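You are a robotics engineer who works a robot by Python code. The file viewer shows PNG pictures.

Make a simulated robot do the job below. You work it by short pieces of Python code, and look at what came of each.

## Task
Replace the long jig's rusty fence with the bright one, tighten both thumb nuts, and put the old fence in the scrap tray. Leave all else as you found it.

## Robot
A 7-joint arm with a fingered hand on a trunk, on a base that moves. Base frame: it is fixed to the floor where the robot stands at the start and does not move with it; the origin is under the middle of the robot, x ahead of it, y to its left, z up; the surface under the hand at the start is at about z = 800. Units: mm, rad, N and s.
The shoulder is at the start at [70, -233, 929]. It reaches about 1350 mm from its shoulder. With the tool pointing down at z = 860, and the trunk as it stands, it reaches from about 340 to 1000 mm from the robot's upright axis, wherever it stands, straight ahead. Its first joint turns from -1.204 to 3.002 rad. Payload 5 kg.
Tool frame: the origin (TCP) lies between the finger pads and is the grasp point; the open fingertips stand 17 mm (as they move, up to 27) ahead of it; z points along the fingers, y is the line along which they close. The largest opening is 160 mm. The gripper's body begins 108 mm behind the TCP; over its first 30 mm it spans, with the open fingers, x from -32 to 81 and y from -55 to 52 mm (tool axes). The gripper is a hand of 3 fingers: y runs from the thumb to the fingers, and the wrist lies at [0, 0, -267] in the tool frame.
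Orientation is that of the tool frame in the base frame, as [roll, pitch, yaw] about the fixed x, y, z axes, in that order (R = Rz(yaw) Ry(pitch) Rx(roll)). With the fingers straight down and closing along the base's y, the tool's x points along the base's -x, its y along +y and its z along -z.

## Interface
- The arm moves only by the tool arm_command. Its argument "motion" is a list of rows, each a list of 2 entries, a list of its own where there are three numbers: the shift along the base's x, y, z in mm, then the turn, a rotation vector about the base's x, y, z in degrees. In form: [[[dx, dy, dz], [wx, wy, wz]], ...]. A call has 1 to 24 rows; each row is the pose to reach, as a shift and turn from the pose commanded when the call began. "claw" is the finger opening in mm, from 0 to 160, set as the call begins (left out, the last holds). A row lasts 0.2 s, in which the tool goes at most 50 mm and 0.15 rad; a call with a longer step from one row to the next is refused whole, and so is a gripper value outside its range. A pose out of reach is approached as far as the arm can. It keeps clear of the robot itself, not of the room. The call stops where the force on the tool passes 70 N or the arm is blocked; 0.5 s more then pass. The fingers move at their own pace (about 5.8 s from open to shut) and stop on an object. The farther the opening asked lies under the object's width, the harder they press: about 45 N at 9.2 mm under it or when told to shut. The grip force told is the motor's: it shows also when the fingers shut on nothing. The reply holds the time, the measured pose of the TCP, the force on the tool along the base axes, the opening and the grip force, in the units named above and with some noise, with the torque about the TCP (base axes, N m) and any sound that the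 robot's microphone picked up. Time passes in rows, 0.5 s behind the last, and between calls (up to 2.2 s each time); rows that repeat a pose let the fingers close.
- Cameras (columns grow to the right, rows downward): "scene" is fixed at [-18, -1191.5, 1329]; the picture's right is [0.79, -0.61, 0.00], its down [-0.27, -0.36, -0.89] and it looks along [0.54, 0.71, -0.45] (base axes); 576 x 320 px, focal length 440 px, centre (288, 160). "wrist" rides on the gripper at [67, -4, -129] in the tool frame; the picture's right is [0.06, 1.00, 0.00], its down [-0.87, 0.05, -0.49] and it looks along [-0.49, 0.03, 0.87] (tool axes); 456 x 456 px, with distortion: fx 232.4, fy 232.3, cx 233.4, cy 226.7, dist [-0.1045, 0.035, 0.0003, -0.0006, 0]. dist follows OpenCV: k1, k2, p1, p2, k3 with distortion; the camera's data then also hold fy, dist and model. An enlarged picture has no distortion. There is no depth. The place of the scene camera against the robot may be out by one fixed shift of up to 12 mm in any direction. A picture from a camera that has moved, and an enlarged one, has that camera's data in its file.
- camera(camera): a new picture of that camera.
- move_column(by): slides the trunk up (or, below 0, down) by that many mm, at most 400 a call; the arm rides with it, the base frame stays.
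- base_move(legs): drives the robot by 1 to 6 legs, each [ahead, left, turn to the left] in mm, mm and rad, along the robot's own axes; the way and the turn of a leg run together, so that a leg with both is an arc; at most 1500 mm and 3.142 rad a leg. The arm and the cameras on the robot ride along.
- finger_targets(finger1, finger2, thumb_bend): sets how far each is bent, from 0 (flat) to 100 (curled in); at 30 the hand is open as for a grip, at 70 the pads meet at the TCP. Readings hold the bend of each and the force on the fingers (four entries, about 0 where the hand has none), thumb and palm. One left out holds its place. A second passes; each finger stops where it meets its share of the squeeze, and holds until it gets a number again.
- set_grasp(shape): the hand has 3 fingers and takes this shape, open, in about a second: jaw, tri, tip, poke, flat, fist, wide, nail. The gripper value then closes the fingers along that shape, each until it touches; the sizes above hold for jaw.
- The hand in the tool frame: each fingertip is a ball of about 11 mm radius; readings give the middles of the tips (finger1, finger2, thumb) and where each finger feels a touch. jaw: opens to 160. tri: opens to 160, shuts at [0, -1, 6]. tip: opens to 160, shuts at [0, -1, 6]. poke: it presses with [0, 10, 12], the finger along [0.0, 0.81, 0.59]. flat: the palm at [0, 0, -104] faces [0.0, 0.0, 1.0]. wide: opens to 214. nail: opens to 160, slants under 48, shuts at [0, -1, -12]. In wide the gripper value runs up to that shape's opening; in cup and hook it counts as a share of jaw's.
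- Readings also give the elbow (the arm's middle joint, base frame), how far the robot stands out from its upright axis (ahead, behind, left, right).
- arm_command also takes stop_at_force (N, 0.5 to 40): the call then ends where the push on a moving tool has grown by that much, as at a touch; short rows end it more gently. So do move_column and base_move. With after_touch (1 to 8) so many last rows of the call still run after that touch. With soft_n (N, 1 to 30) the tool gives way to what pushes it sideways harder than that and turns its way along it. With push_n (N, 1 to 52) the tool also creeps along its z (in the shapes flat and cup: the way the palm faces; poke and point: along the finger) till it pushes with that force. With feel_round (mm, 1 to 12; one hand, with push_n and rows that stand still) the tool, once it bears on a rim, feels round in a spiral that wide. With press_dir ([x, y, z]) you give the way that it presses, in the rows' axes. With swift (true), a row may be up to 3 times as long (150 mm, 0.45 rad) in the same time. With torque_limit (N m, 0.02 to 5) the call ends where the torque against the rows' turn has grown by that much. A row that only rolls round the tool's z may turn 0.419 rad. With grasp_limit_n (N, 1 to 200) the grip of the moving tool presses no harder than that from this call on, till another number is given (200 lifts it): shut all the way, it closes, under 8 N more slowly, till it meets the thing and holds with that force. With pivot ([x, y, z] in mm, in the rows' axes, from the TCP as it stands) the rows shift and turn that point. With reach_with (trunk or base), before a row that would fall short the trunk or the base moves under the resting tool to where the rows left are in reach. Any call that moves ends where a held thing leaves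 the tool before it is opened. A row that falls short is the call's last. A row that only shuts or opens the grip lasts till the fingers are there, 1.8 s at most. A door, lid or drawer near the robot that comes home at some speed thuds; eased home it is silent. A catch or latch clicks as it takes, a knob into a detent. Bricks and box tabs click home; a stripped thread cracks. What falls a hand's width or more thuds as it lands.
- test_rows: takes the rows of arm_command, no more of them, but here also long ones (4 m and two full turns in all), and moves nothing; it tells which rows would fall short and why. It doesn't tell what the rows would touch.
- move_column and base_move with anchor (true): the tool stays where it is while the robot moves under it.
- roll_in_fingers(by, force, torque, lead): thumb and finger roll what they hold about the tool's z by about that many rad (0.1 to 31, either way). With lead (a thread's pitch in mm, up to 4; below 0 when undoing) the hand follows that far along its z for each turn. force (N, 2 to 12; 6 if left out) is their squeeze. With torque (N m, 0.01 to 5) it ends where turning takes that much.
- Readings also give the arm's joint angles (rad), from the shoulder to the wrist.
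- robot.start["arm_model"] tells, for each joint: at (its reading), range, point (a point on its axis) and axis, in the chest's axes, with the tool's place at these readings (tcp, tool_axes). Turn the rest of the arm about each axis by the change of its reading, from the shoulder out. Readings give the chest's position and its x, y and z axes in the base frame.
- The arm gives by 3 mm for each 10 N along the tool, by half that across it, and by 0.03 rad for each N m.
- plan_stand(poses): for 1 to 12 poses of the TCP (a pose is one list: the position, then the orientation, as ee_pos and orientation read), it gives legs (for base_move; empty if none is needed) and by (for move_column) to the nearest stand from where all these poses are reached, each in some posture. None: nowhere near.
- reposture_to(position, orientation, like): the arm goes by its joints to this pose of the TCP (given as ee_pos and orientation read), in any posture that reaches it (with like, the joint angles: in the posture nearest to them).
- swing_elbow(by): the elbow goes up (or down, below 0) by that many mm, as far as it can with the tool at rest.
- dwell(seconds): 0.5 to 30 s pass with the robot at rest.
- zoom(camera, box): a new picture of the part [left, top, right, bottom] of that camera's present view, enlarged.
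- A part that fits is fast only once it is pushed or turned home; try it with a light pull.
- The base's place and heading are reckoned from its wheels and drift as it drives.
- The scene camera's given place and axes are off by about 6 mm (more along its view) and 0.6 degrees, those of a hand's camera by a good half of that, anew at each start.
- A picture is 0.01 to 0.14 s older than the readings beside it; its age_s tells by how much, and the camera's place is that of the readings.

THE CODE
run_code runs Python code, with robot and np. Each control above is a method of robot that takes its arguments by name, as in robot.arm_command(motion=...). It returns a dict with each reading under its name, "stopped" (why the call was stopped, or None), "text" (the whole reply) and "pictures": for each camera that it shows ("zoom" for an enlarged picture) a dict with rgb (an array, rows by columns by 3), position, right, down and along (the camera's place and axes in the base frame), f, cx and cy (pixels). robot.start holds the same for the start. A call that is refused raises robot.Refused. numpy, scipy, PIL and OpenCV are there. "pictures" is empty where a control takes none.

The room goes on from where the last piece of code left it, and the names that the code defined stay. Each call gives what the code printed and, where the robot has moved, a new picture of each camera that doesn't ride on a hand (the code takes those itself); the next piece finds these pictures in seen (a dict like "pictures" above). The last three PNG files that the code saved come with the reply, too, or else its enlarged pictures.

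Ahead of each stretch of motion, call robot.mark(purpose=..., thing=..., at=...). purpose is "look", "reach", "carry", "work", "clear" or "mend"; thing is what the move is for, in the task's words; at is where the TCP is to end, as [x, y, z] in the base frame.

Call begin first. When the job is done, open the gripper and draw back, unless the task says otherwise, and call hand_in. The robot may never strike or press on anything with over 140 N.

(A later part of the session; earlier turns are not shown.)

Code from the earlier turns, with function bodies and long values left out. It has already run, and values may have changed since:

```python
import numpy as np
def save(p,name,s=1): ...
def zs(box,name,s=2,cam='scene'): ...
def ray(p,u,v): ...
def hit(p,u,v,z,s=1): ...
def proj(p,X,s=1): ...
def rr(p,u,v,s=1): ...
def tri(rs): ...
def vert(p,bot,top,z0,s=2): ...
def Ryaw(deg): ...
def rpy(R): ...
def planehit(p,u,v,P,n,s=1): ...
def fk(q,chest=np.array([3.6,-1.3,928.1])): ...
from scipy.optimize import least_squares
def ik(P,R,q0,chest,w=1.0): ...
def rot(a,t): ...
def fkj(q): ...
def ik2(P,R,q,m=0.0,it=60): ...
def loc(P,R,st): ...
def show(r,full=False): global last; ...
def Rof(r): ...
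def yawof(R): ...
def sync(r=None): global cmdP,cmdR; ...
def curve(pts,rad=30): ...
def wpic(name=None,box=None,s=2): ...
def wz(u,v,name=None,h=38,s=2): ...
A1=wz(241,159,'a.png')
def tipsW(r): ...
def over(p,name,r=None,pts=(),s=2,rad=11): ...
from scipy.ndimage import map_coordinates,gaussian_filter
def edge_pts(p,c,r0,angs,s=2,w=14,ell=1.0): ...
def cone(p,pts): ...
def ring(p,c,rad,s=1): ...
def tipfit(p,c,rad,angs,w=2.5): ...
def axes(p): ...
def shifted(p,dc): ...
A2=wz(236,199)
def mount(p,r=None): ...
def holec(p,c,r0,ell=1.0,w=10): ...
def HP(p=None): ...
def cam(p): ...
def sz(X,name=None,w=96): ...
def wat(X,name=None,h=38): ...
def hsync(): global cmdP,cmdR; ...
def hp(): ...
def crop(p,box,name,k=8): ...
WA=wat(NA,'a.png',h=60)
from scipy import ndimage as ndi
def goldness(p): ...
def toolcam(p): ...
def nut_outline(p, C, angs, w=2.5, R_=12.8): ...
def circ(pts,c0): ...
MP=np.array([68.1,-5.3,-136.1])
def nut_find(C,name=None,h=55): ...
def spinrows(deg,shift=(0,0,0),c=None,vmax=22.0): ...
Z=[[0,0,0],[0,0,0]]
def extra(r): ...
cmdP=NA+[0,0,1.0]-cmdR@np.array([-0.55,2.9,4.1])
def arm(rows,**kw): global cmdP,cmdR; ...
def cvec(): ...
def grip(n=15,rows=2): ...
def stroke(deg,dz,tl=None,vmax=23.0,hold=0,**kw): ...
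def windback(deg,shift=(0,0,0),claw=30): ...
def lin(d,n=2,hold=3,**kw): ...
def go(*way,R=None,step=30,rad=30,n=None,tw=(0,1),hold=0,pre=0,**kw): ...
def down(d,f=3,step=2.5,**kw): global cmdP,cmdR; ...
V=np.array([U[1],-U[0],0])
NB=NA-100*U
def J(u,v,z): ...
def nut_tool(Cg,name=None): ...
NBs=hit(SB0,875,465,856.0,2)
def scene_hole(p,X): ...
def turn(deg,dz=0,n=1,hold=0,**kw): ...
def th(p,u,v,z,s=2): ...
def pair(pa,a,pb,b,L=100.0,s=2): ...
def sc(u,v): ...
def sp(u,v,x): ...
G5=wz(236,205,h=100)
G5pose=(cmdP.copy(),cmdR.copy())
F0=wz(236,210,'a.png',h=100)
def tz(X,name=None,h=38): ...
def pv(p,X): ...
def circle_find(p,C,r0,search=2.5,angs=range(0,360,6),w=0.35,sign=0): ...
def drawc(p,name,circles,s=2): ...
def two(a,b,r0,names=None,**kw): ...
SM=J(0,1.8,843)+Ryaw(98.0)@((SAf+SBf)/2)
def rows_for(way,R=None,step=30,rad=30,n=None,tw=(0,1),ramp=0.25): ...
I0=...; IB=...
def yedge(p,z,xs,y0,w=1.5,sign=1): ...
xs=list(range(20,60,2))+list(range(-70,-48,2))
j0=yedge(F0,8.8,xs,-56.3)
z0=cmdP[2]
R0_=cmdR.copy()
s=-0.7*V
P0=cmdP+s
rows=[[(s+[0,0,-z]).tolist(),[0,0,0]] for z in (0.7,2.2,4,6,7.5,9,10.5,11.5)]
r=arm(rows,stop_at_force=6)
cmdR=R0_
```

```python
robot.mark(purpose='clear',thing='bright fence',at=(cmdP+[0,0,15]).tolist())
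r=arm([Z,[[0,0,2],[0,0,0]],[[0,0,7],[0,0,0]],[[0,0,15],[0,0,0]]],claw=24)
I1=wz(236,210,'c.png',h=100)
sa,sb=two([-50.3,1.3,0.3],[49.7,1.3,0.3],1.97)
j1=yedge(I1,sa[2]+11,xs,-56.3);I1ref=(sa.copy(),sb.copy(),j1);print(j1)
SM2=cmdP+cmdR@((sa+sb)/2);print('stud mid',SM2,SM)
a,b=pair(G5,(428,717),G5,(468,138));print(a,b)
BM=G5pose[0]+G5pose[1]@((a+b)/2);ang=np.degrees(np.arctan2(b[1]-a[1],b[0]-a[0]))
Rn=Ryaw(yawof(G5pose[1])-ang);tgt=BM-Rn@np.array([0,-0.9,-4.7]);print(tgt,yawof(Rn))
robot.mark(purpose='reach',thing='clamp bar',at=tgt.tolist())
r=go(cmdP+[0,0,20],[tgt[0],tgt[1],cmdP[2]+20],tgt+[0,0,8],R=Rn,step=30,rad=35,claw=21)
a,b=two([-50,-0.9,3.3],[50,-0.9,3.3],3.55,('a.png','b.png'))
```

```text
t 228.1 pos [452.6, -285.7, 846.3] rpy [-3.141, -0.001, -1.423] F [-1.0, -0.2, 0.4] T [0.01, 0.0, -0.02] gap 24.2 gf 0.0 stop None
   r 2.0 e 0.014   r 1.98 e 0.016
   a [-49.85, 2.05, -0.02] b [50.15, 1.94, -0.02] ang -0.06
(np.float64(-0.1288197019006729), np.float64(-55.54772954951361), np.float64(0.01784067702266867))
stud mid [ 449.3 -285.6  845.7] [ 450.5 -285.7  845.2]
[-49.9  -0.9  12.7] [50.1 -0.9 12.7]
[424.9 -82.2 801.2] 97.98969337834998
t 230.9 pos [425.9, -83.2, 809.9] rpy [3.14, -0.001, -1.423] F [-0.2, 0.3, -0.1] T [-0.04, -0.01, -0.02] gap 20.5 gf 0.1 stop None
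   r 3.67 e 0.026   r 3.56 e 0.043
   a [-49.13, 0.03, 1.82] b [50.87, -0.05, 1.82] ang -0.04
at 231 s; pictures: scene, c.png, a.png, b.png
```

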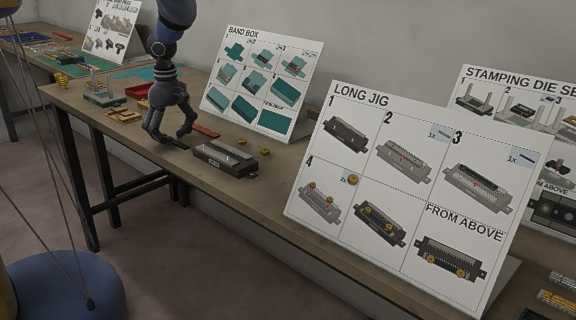

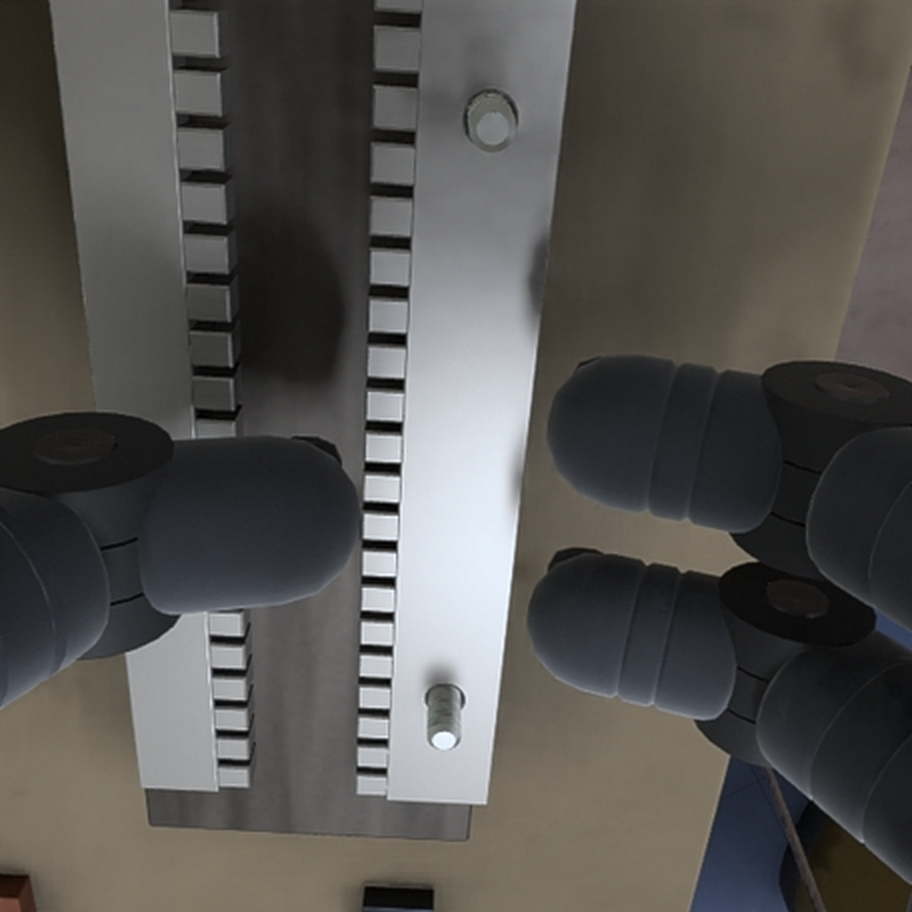

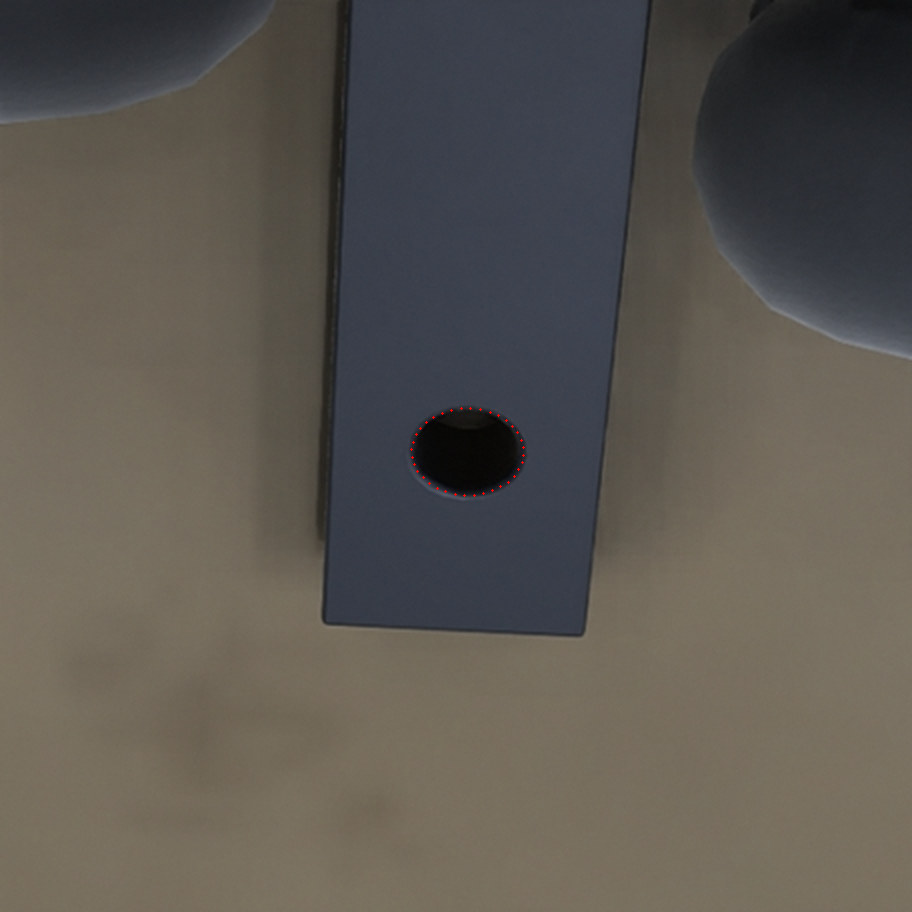

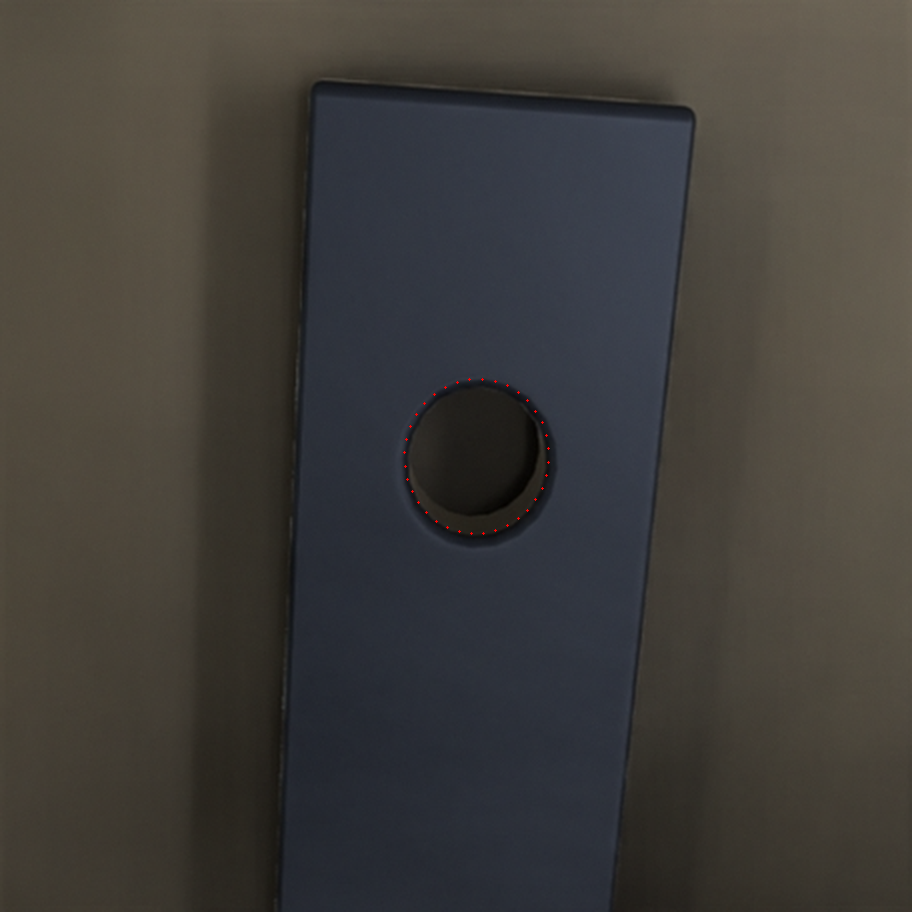

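```python
r=go(cmdP+cmdR@np.array([0.7,1.0,6.8]),n=3)
a,b=two([-50,-1,-4.7],[50,-1,-4.7],3.8,sign=1)
if -6<a[2]<-3.4:
    r=grip(15,3)
    a1,b1=two(a,b,3.8,sign=1)
    SMx=(SM+SM2)/2
    Rn=Ryaw(98.1);tgt=SMx-Rn@((a1+b1)/2);tgt[2]=852
    robot.mark(purpose='carry',thing='clamp bar: onto the studs over the bright fence',at=[tgt[0],tgt[1],836.5])
    rows,_,_=rows_for([[cmdP[0],cmdP[1],868],[tgt[0],tgt[1],866],tgt],Rn,step=24,rad=30)
    r=arm(rows);extra(r)
    a2,b2=two(a1,b1,3.8,sign=1)
    I0=wz(236,210,'a.png',h=100);IB=tz(b2,'c.png');sz(J(0,0,845),'b.png')
```

```text
t 231.8 pos [426.2, -84.5, 802.9] rpy [3.14, -0.001, -1.423] F [-0.2, 0.1, -1.1] T [0.04, -0.01, -0.02] gap 20.5 gf 0.0 stop None
   r 3.66 e 0.032   r 3.8 e 0.029
   a [-50.68, -1.22, -4.6] b [49.32, -1.23, -4.6] ang -0.0
t 233.5 pos [425.9, -82.6, 803.9] rpy [-3.141, -0.001, -1.423] F [0.6, -0.2, 1.9] T [-0.03, 0.02, -0.02] gap 8.7 gf 12.6 stop None
    mean force: [0.36, -0.06, 1.28] | bend: [73.0, 73.0, 58.0] | finger forces: [4.8, 4.8, 0.0, 0.1, 10.3, 0.0] | fingertips: [[15.5, 15.0, -10.1], [-14.9, 15.8, -11.4], [-0.5, -17.6, -13.8]] | touch: [[14.6, 7.8, -2.2], [-15.2, 8.1, -1.7], [-0.4, -10.0, -0.4]]
   r 3.65 e 0.024   r 3.76 e 0.025
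   a [-50.54, -1.02, -3.47] b [49.46, -1.1, -3.47] ang -0.05
t 237.1 pos [449.4, -286.2, 852.4] rpy [3.14, -0.001, -1.423] F [-0.1, -0.3, -2.0] T [0.03, -0.01, -0.03] gap 8.2 gf 15.1 stop None
    bend: [73.0, 73.0, 58.0] | finger forces: [6.2, 6.2, 0.1, 0.0, 12.4, 0.0] | fingertips: [[15.5, 15.0, -10.1], [-14.9, 15.8, -11.4], [0.3, -18.0, -11.7]] | touch: [[14.6, 8.1, -1.8], [-15.2, 7.9, -2.3], [0.0, -10.3, -1.7]]
   r 3.78 e 0.05   r 3.78 e 0.024
   a [-50.62, -1.11, -2.92] b [49.38, -1.08, -2.92] ang 0.02
at 237 s; pictures: scene, a.png, c.png, b.png
```

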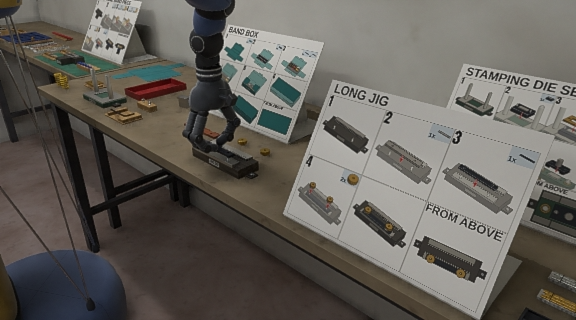

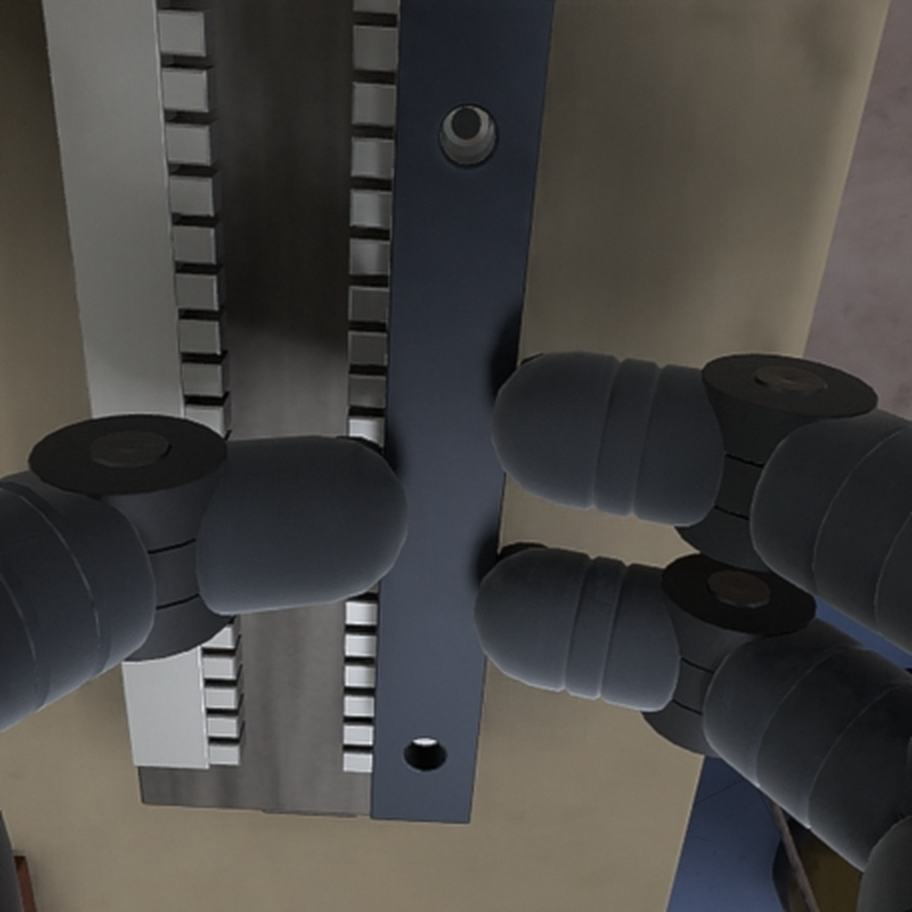

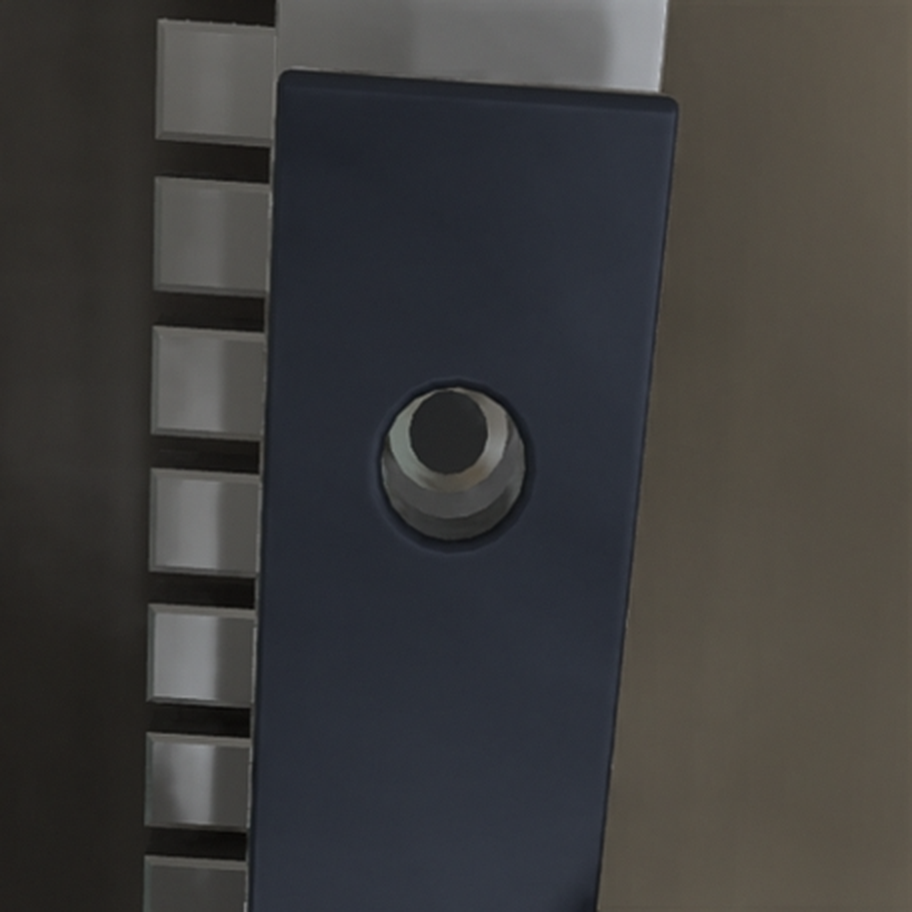

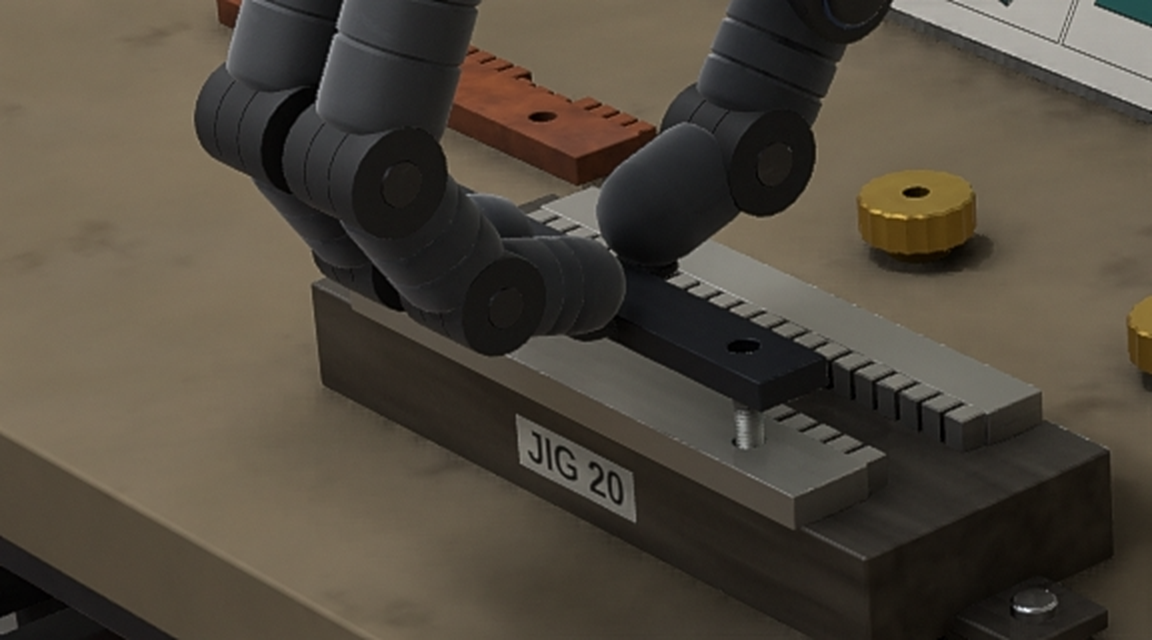

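```python
zs_=852-SMx[2]
sB=th(IB,449,432,zs_);j=yedge(I0,zs_+11,xs,-58.6);print(sB,b2,j,I1ref[2])
dy=((sB[1]-b2[1])+(j[1]-I1ref[2][1]+2.0-(a2[1]+b2[1])/2))/2
s=cmdR@np.array([sB[0]-b2[0],dy,0]);print(s)
if np.linalg.norm(s)<1.5 and abs(j[0]-I1ref[2][0])<0.3:
    z0=cmdP[2];P0=cmdP+s;R0_=cmdR.copy()
    rows=[[(s+[0,0,-z]).tolist(),[0,0,0]] for z in (1.5,3,5,7,9.5,12,14,15.5,17,18)]
    r=arm(rows,stop_at_force=6);extra(r);cmdP[:2]=P0[:2];cmdR=R0_;print('went down',z0-r['ee_pos'][2])
wz(236,210,'a.png',h=110);sz(J(0,0,845),'b.png')
```

```text
[49.7 -1.2  6.6] [49.4 -1.1 -2.9] (np.float64(-0.14160436693616846), np.float64(-58.74192825864661), np.float64(0.01898494332957057)) (np.float64(-0.1288197019006729), np.float64(-55.54772954951361), np.float64(0.01784067702266867))
[ 0.2 -0.3  0. ]
t 239.7 pos [449.4, -287.7, 837.5] rpy [-3.141, -0.001, -1.423] F [0.0, -0.7, -0.3] T [-0.02, 0.0, 0.01] gap 8.2 gf 14.8 stop stopped in row 10: the force on the tool changed by as much as was asked; the commanded pose now lies on the row's line, as far along as the tool got
   (synced)
    bend: [73.0, 73.0, 58.0] | finger forces: [7.2, 7.1, 0.1, 0.0, 13.8, 0.0] | fingertips: [[15.5, 15.0, -10.1], [-14.9, 15.8, -11.4], [-0.4, -18.2, -13.0]] | touch: [[14.7, 7.6, -1.8], [-16.1, 8.7, -1.5], [0.8, -9.3, -1.0]] | stopped in row 10: the force on the tool changed by as much as was asked; the commanded pose now lies on the row's line, as far along as the tool got
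went down 14.5
at 240 s; pictures: scene, a.png, b.png
```

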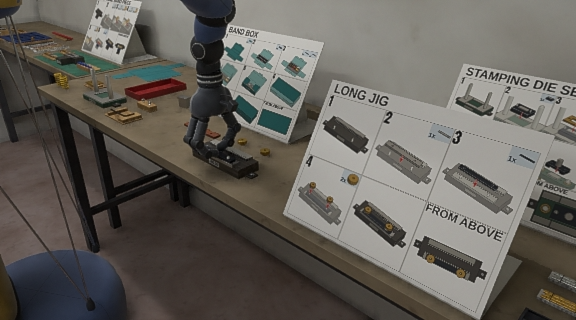

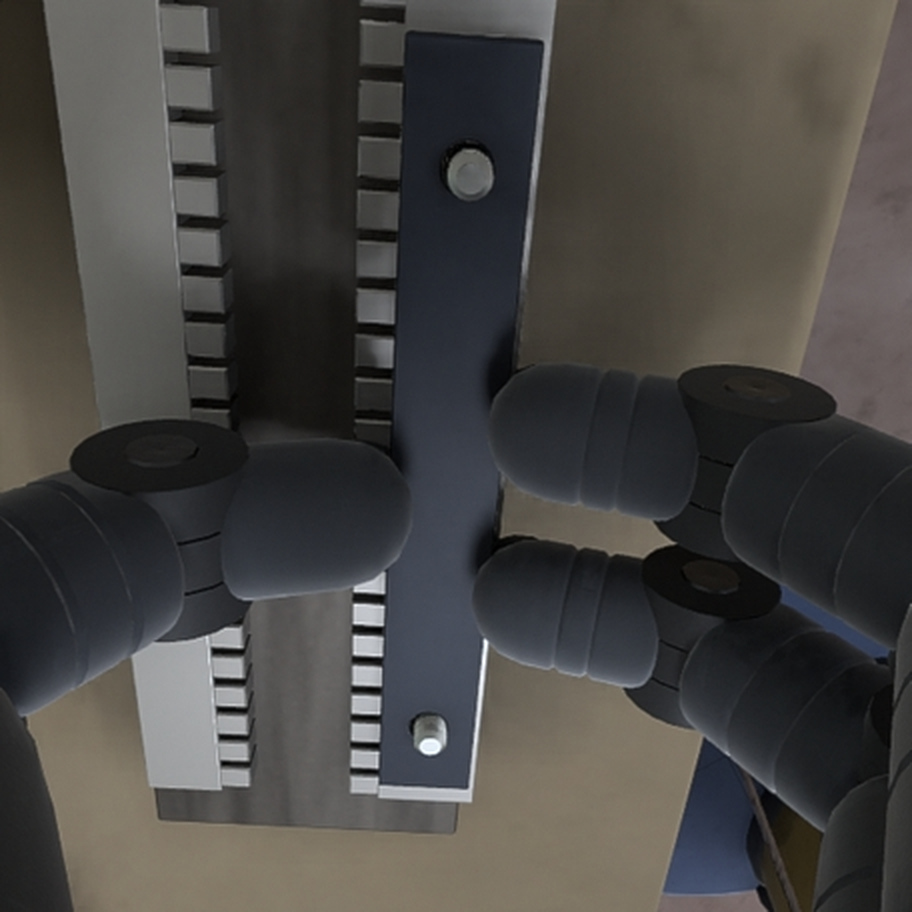

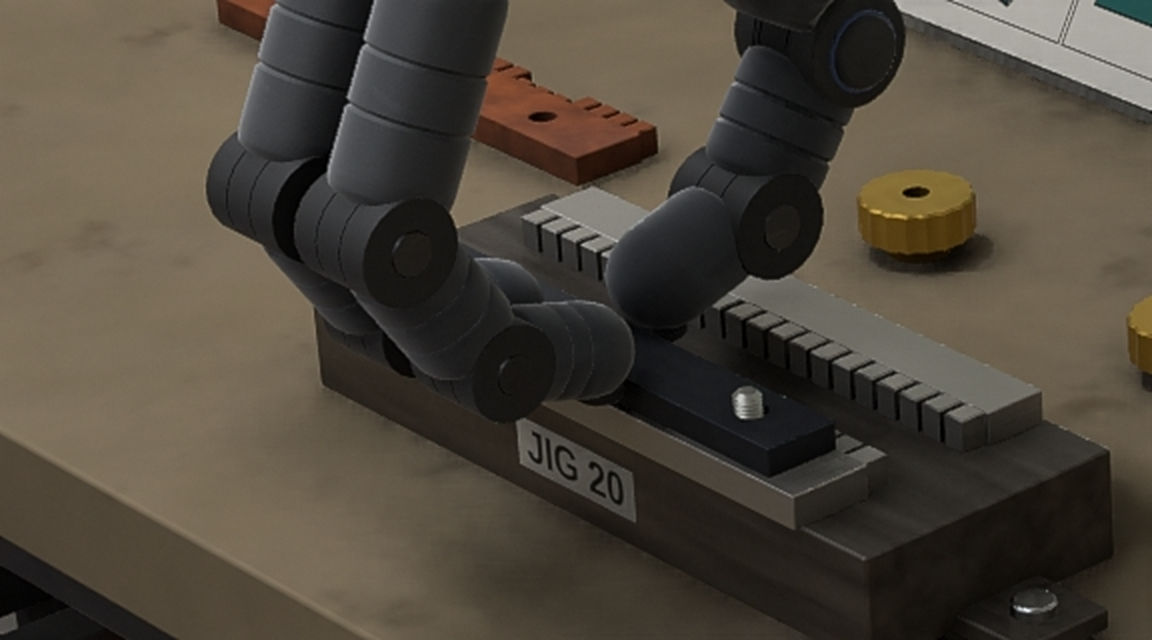

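```python
robot.mark(purpose='clear',thing='clamp bar',at=(cmdP+[0,0,42]).tolist())
r=arm([Z]+[[[0,0,z],[0,0,0]] for z in (2,8,18,29,38,42)],claw=22)
sa,sb=two([-50.6,-1,34],[49.4,-1,34],1.98)
SM3=cmdP+cmdR@((sa+sb)/2);print('stud mid',SM3);REF=(sa.copy(),sb.copy())
RA=tz(sa+[-10,-22,11],'a.png',h=50);RB=tz(sb+[10,-22,11],'b.png',h=65)
CB=np.array([587.4,-310.0,816.0])
Rn=Ryaw(122);tgt=CB-Rn@np.array([-0.5,2.9,3.6])
robot.mark(purpose='reach',thing='right thumb nut on the bench',at=tgt.tolist())
r=robot.set_grasp(shape='tip');show(r)
r=go([tgt[0]-10,tgt[1],cmdP[2]+2],tgt+[0,0,14],R=Rn,n=18,rad=40,claw=31,tw=(0.2,0.95))
ct=nut_tool(CB,'c.png');print(cmdP+cmdR@ct)
```

```text
t 242.4 pos [449.5, -287.4, 879.3] rpy [-3.141, -0.001, -1.423] F [0.0, 0.4, -0.2] T [0.02, 0.03, 0.01] gap 22.2 gf 0.0 stop None
   r 2.03 e 0.017   r 2.0 e 0.009
   a [-50.26, 0.2, 33.31] b [49.74, 0.05, 33.31] ang -0.09
stud mid [ 448.9 -286.4  846.2]
t 243.3 pos [449.4, -287.6, 879.4] rpy [-3.141, -0.001, -1.423] F [0.2, -1.0, 0.1] T [-0.01, 0.0, 0.0] gap 159.3 gf 0.0 stop None
t 247.4 pos [591.9, -310.0, 832.5] rpy [3.138, -0.001, -1.005] F [0.4, 0.4, 0.5] T [0.0, 0.05, -0.02] gap 30.6 gf 0.1 stop None
nut [ 587.4 -307.9  814.4] in tool [-3.33, 3.32, 19.32] n 169 sd 0.19
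[ 585.5 -307.8  814.3]
at 247 s; pictures: scene, a.png, b.png, c.png
```

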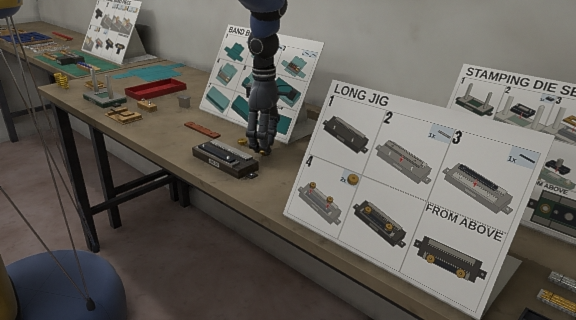

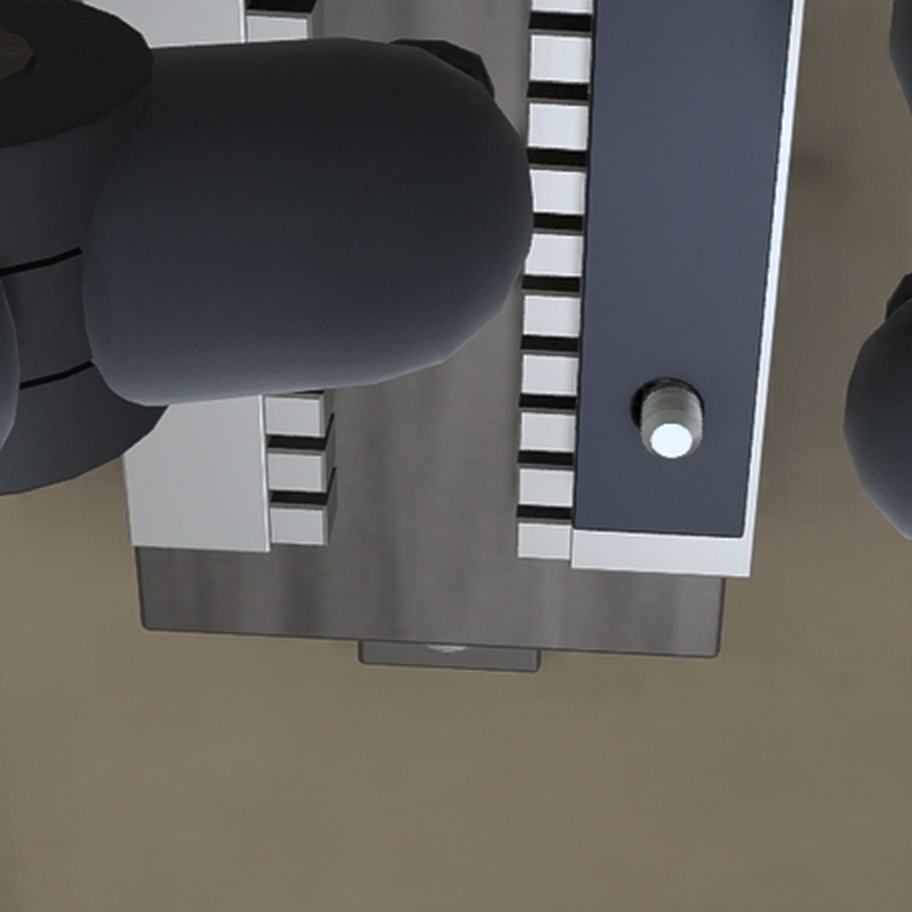

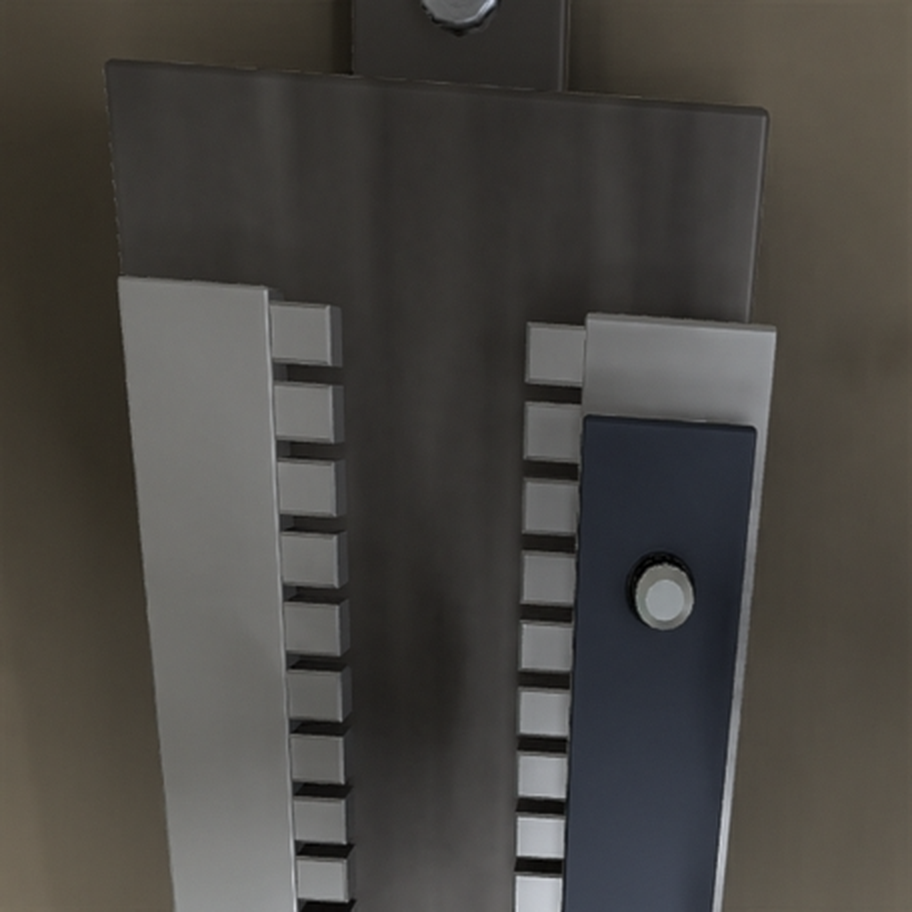

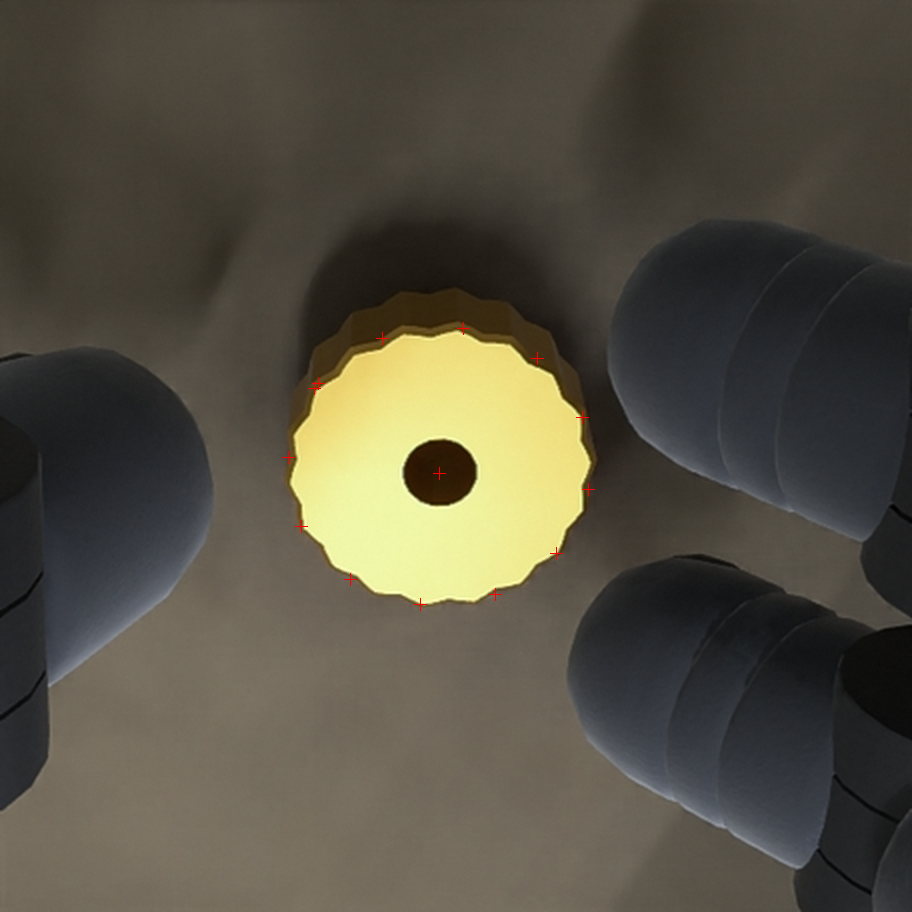

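```python
def topfit(p,C,angs=range(0,360,2),r0=13.3,w=0.8):
    p=toolcam(p);im=gaussian_filter(np.asarray(p['rgb']).astype(float)[...,1],0.7);t=np.radians(list(angs));D=np.c_[np.cos(t),np.sin(t),0*t]
    rs=np.arange(r0-w,r0+w,0.02);X=C+D[:,None]*rs[None,:,None];u,v=pv(p,X)
    g=-ndi.gaussian_filter1d(map_coordinates(im,[v,u],order=1),3,axis=1,order=1,mode='nearest');pts=X[np.arange(len(t)),g.argmax(1),:2];x=circ(pts,C)
    return np.round(x,3).tolist()
def hole_tool(p,C):
    C,rad,e=circle_find(toolcam(p),C,3.3,sign=1);return C,round(rad,3)
for p,uv,z in ((A2,(479,475),23.7),(A1,(452,465),79.7),(WA,(456,474),5.2)):
    C,rad=hole_tool(p,th(p,*uv,z));print(C,rad,topfit(p,C))
p=tz(ct,h=45);C,rad=hole_tool(p,ct);tf=topfit(p,C);print('now',C,rad,tf)
```

```text
[ 0.5  2.2 23.7] 3.295 [0.54, 2.267, 13.123]
[18.2  4.5 79.7] 3.266 [18.206, 4.488, 13.021]
[0.1 5.5 5.2] 3.29 [0.12, 5.53, 13.198]
now [-3.3  3.3 19.3] 3.313 [-3.262, 3.332, 13.248]
at 247 s; pictures: 358_zoom.png
```

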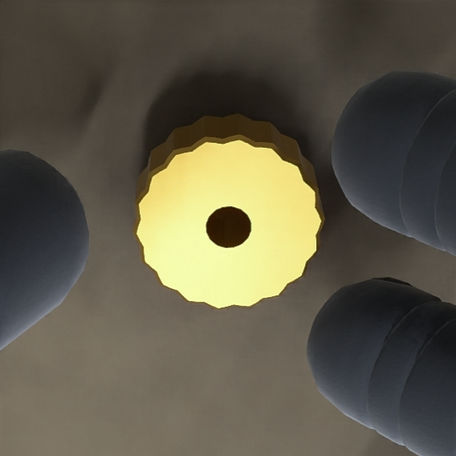

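```python
ct=MP+(C-MP)*13.18/tf[2];print(ct)
r=go(cmdP+cmdR@((ct-[-0.5,2.9,3.5])*[1,1,0.4]),cmdP+cmdR@(ct-[-0.5,2.9,3.5]),n=4,rad=4)
p=tz(np.array([-0.5,2.9,3.5]),h=45);C,rad=hole_tool(p,[-0.5,2.9,3.5]);tf=topfit(p,C);ct=MP+(C-MP)*13.18/tf[2];print('open',C,rad,tf,ct)
r=grip(15,3)
FREE=list(range(-50,11,2))+list(range(70,111,2))+list(range(170,231,2))
p=tz(np.array([-0.5,2.9,3.5]),'c.png',h=45);C,rad=hole_tool(p,ct);print('shut',C,rad,topfit(p,C,FREE))
robot.mark(purpose='carry',thing='right thumb nut: onto the right stud',at=(NB+[0,2.9,8]).tolist())
r=arm([[[0,0,z],[0,0,0]] for z in (2,7,14)]);extra(r)
pN=tz(np.array([-0.5,2.9,3.5]),'a.png',h=45);CN,rad=hole_tool(pN,ct);print('lifted',CN,rad,topfit(pN,CN,FREE));sz(CB,'b.png')
```

```text
[-2.9  3.3 18.5]
t 248.4 pos [589.5, -307.1, 819.5] rpy [3.138, -0.001, -1.005] F [-1.3, -0.1, 4.1] T [0.0, 0.03, 0.03] gap 30.6 gf 0.1 stop None
open [0.2 2.7 3.5] 3.271 [0.221, 2.709, 13.07] [-0.3  2.8  4.7]
t 250.0 pos [589.8, -307.2, 819.0] rpy [3.138, -0.001, -1.005] F [1.2, 1.1, 1.9] T [0.04, -0.03, 0.0] gap 17.7 gf 14.7 stop None
    mean force: [0.21, 0.33, 3.42] | bend: [67.0, 67.0, 65.0] | finger forces: [9.4, 6.5, 0.0, 0.0, 15.7, 0.1] | fingertips: [[15.2, 16.6, 5.9], [-15.1, 18.4, 5.6], [0.1, -20.1, 3.6]] | touch: [[10.6, 10.6, 7.0], [-8.4, 13.7, 6.2], [0.1, -12.5, 6.1]]
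shut [-0.8  2.3  4.7] 3.318 [-0.847, 2.201, 13.248]
t 251.1 pos [589.9, -308.8, 831.9] rpy [3.138, -0.003, -1.005] F [0.2, -0.1, -0.2] T [0.0, 0.0, -0.04] gap 16.9 gf 15.0 stop None
    bend: [67.0, 66.0, 65.0] | finger forces: [7.9, 6.6, 0.0, 0.0, 13.6, 0.0] | fingertips: [[14.7, 18.1, 5.9], [-15.1, 18.4, 5.6], [0.1, -20.1, 3.6]] | touch: [[9.6, 10.8, 6.0], [-9.4, 13.1, 5.9], [0.8, -10.6, 4.8]]
lifted [-0.7  2.3  4.7] 3.326 [-0.765, 2.22, 13.26]
at 251 s; pictures: scene, c.png, a.png, b.png
```

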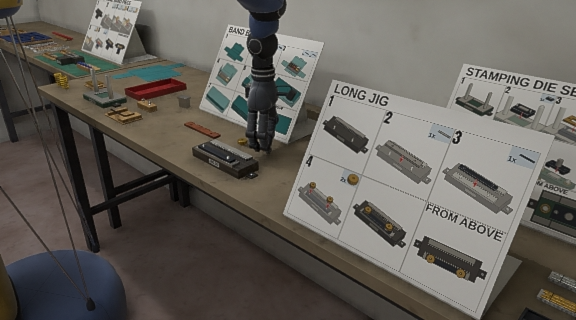

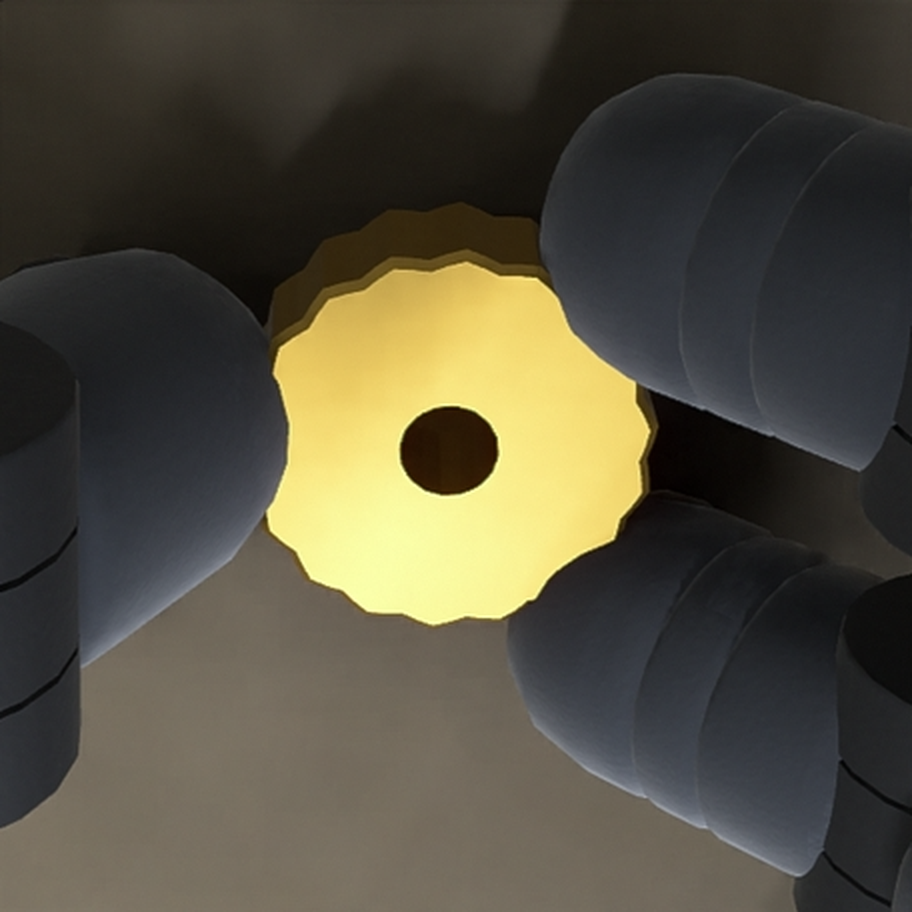

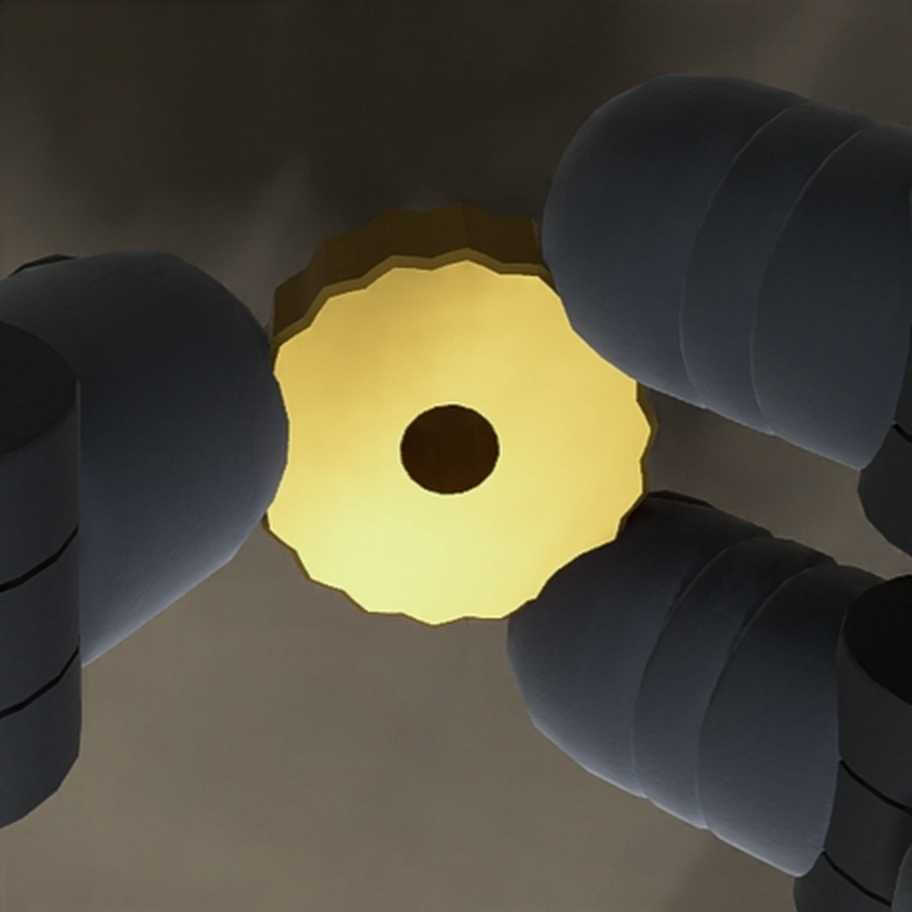

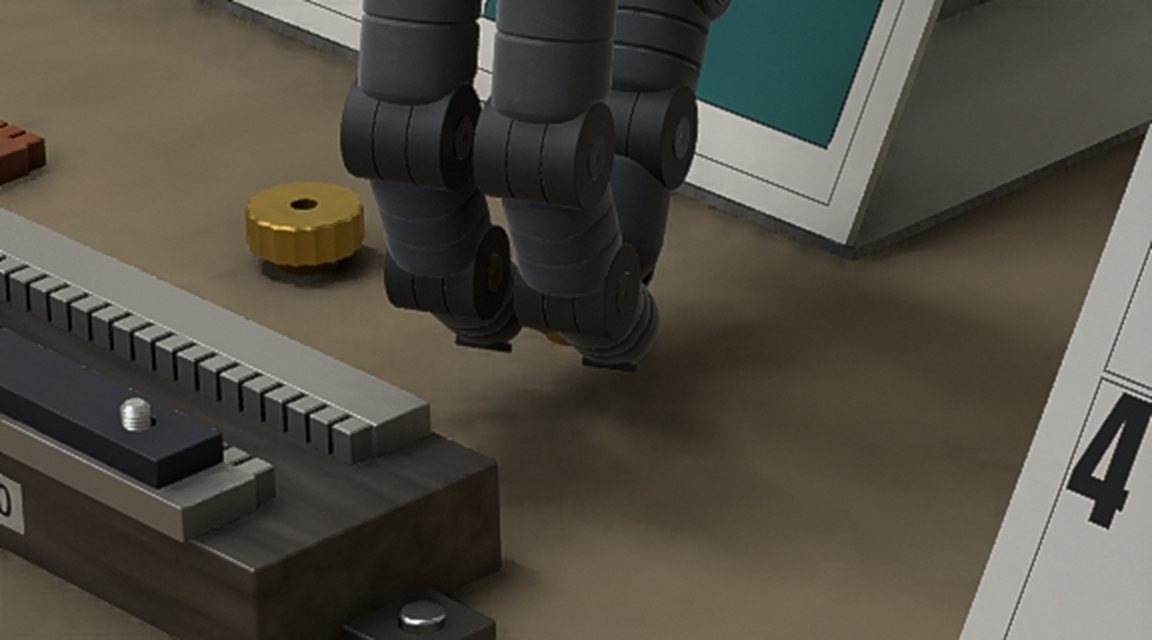

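```python
cN=MP+(CN-MP)*(4.0-MP[2])/(CN[2]-MP[2]);print(cN)
txj=Ryaw(98.15)[:,0];STB=SM3+50*txj;STA=SM3-50*txj
Rn=Ryaw(180);tgt=STB-Rn@(cN+[0,0,15])+[0,0,4];print(tgt)
r=go([cmdP[0],cmdP[1],886],tgt+[0,0,16],tgt,R=Rn,step=20,rad=30,tw=(0.1,0.95));print(r['joint angles'])
H0=tz(np.array([15,0,28.]),'a.png',h=95);sz(NBs,'b.png')
pN=tz(np.array([-0.5,2.9,3.5]),'c.png',h=45);CN,rad=hole_tool(pN,cN);print(CN,rad)
```

```text
[-0.4  2.3  4. ]
[ 456.4 -333.7  869.2]
t 254.1 pos [456.2, -334.4, 869.8] rpy [-3.141, -0.002, 0.005] F [0.3, 0.3, 0.0] T [-0.03, 0.02, 0.02] gap 16.8 gf 15.0 stop None
[1.47, 1.504, -2.077, 1.963, -1.0, -0.234, -2.759]
[-0.4  2.3  4. ] 3.314
at 254 s; pictures: scene, a.png, b.png, c.png
```

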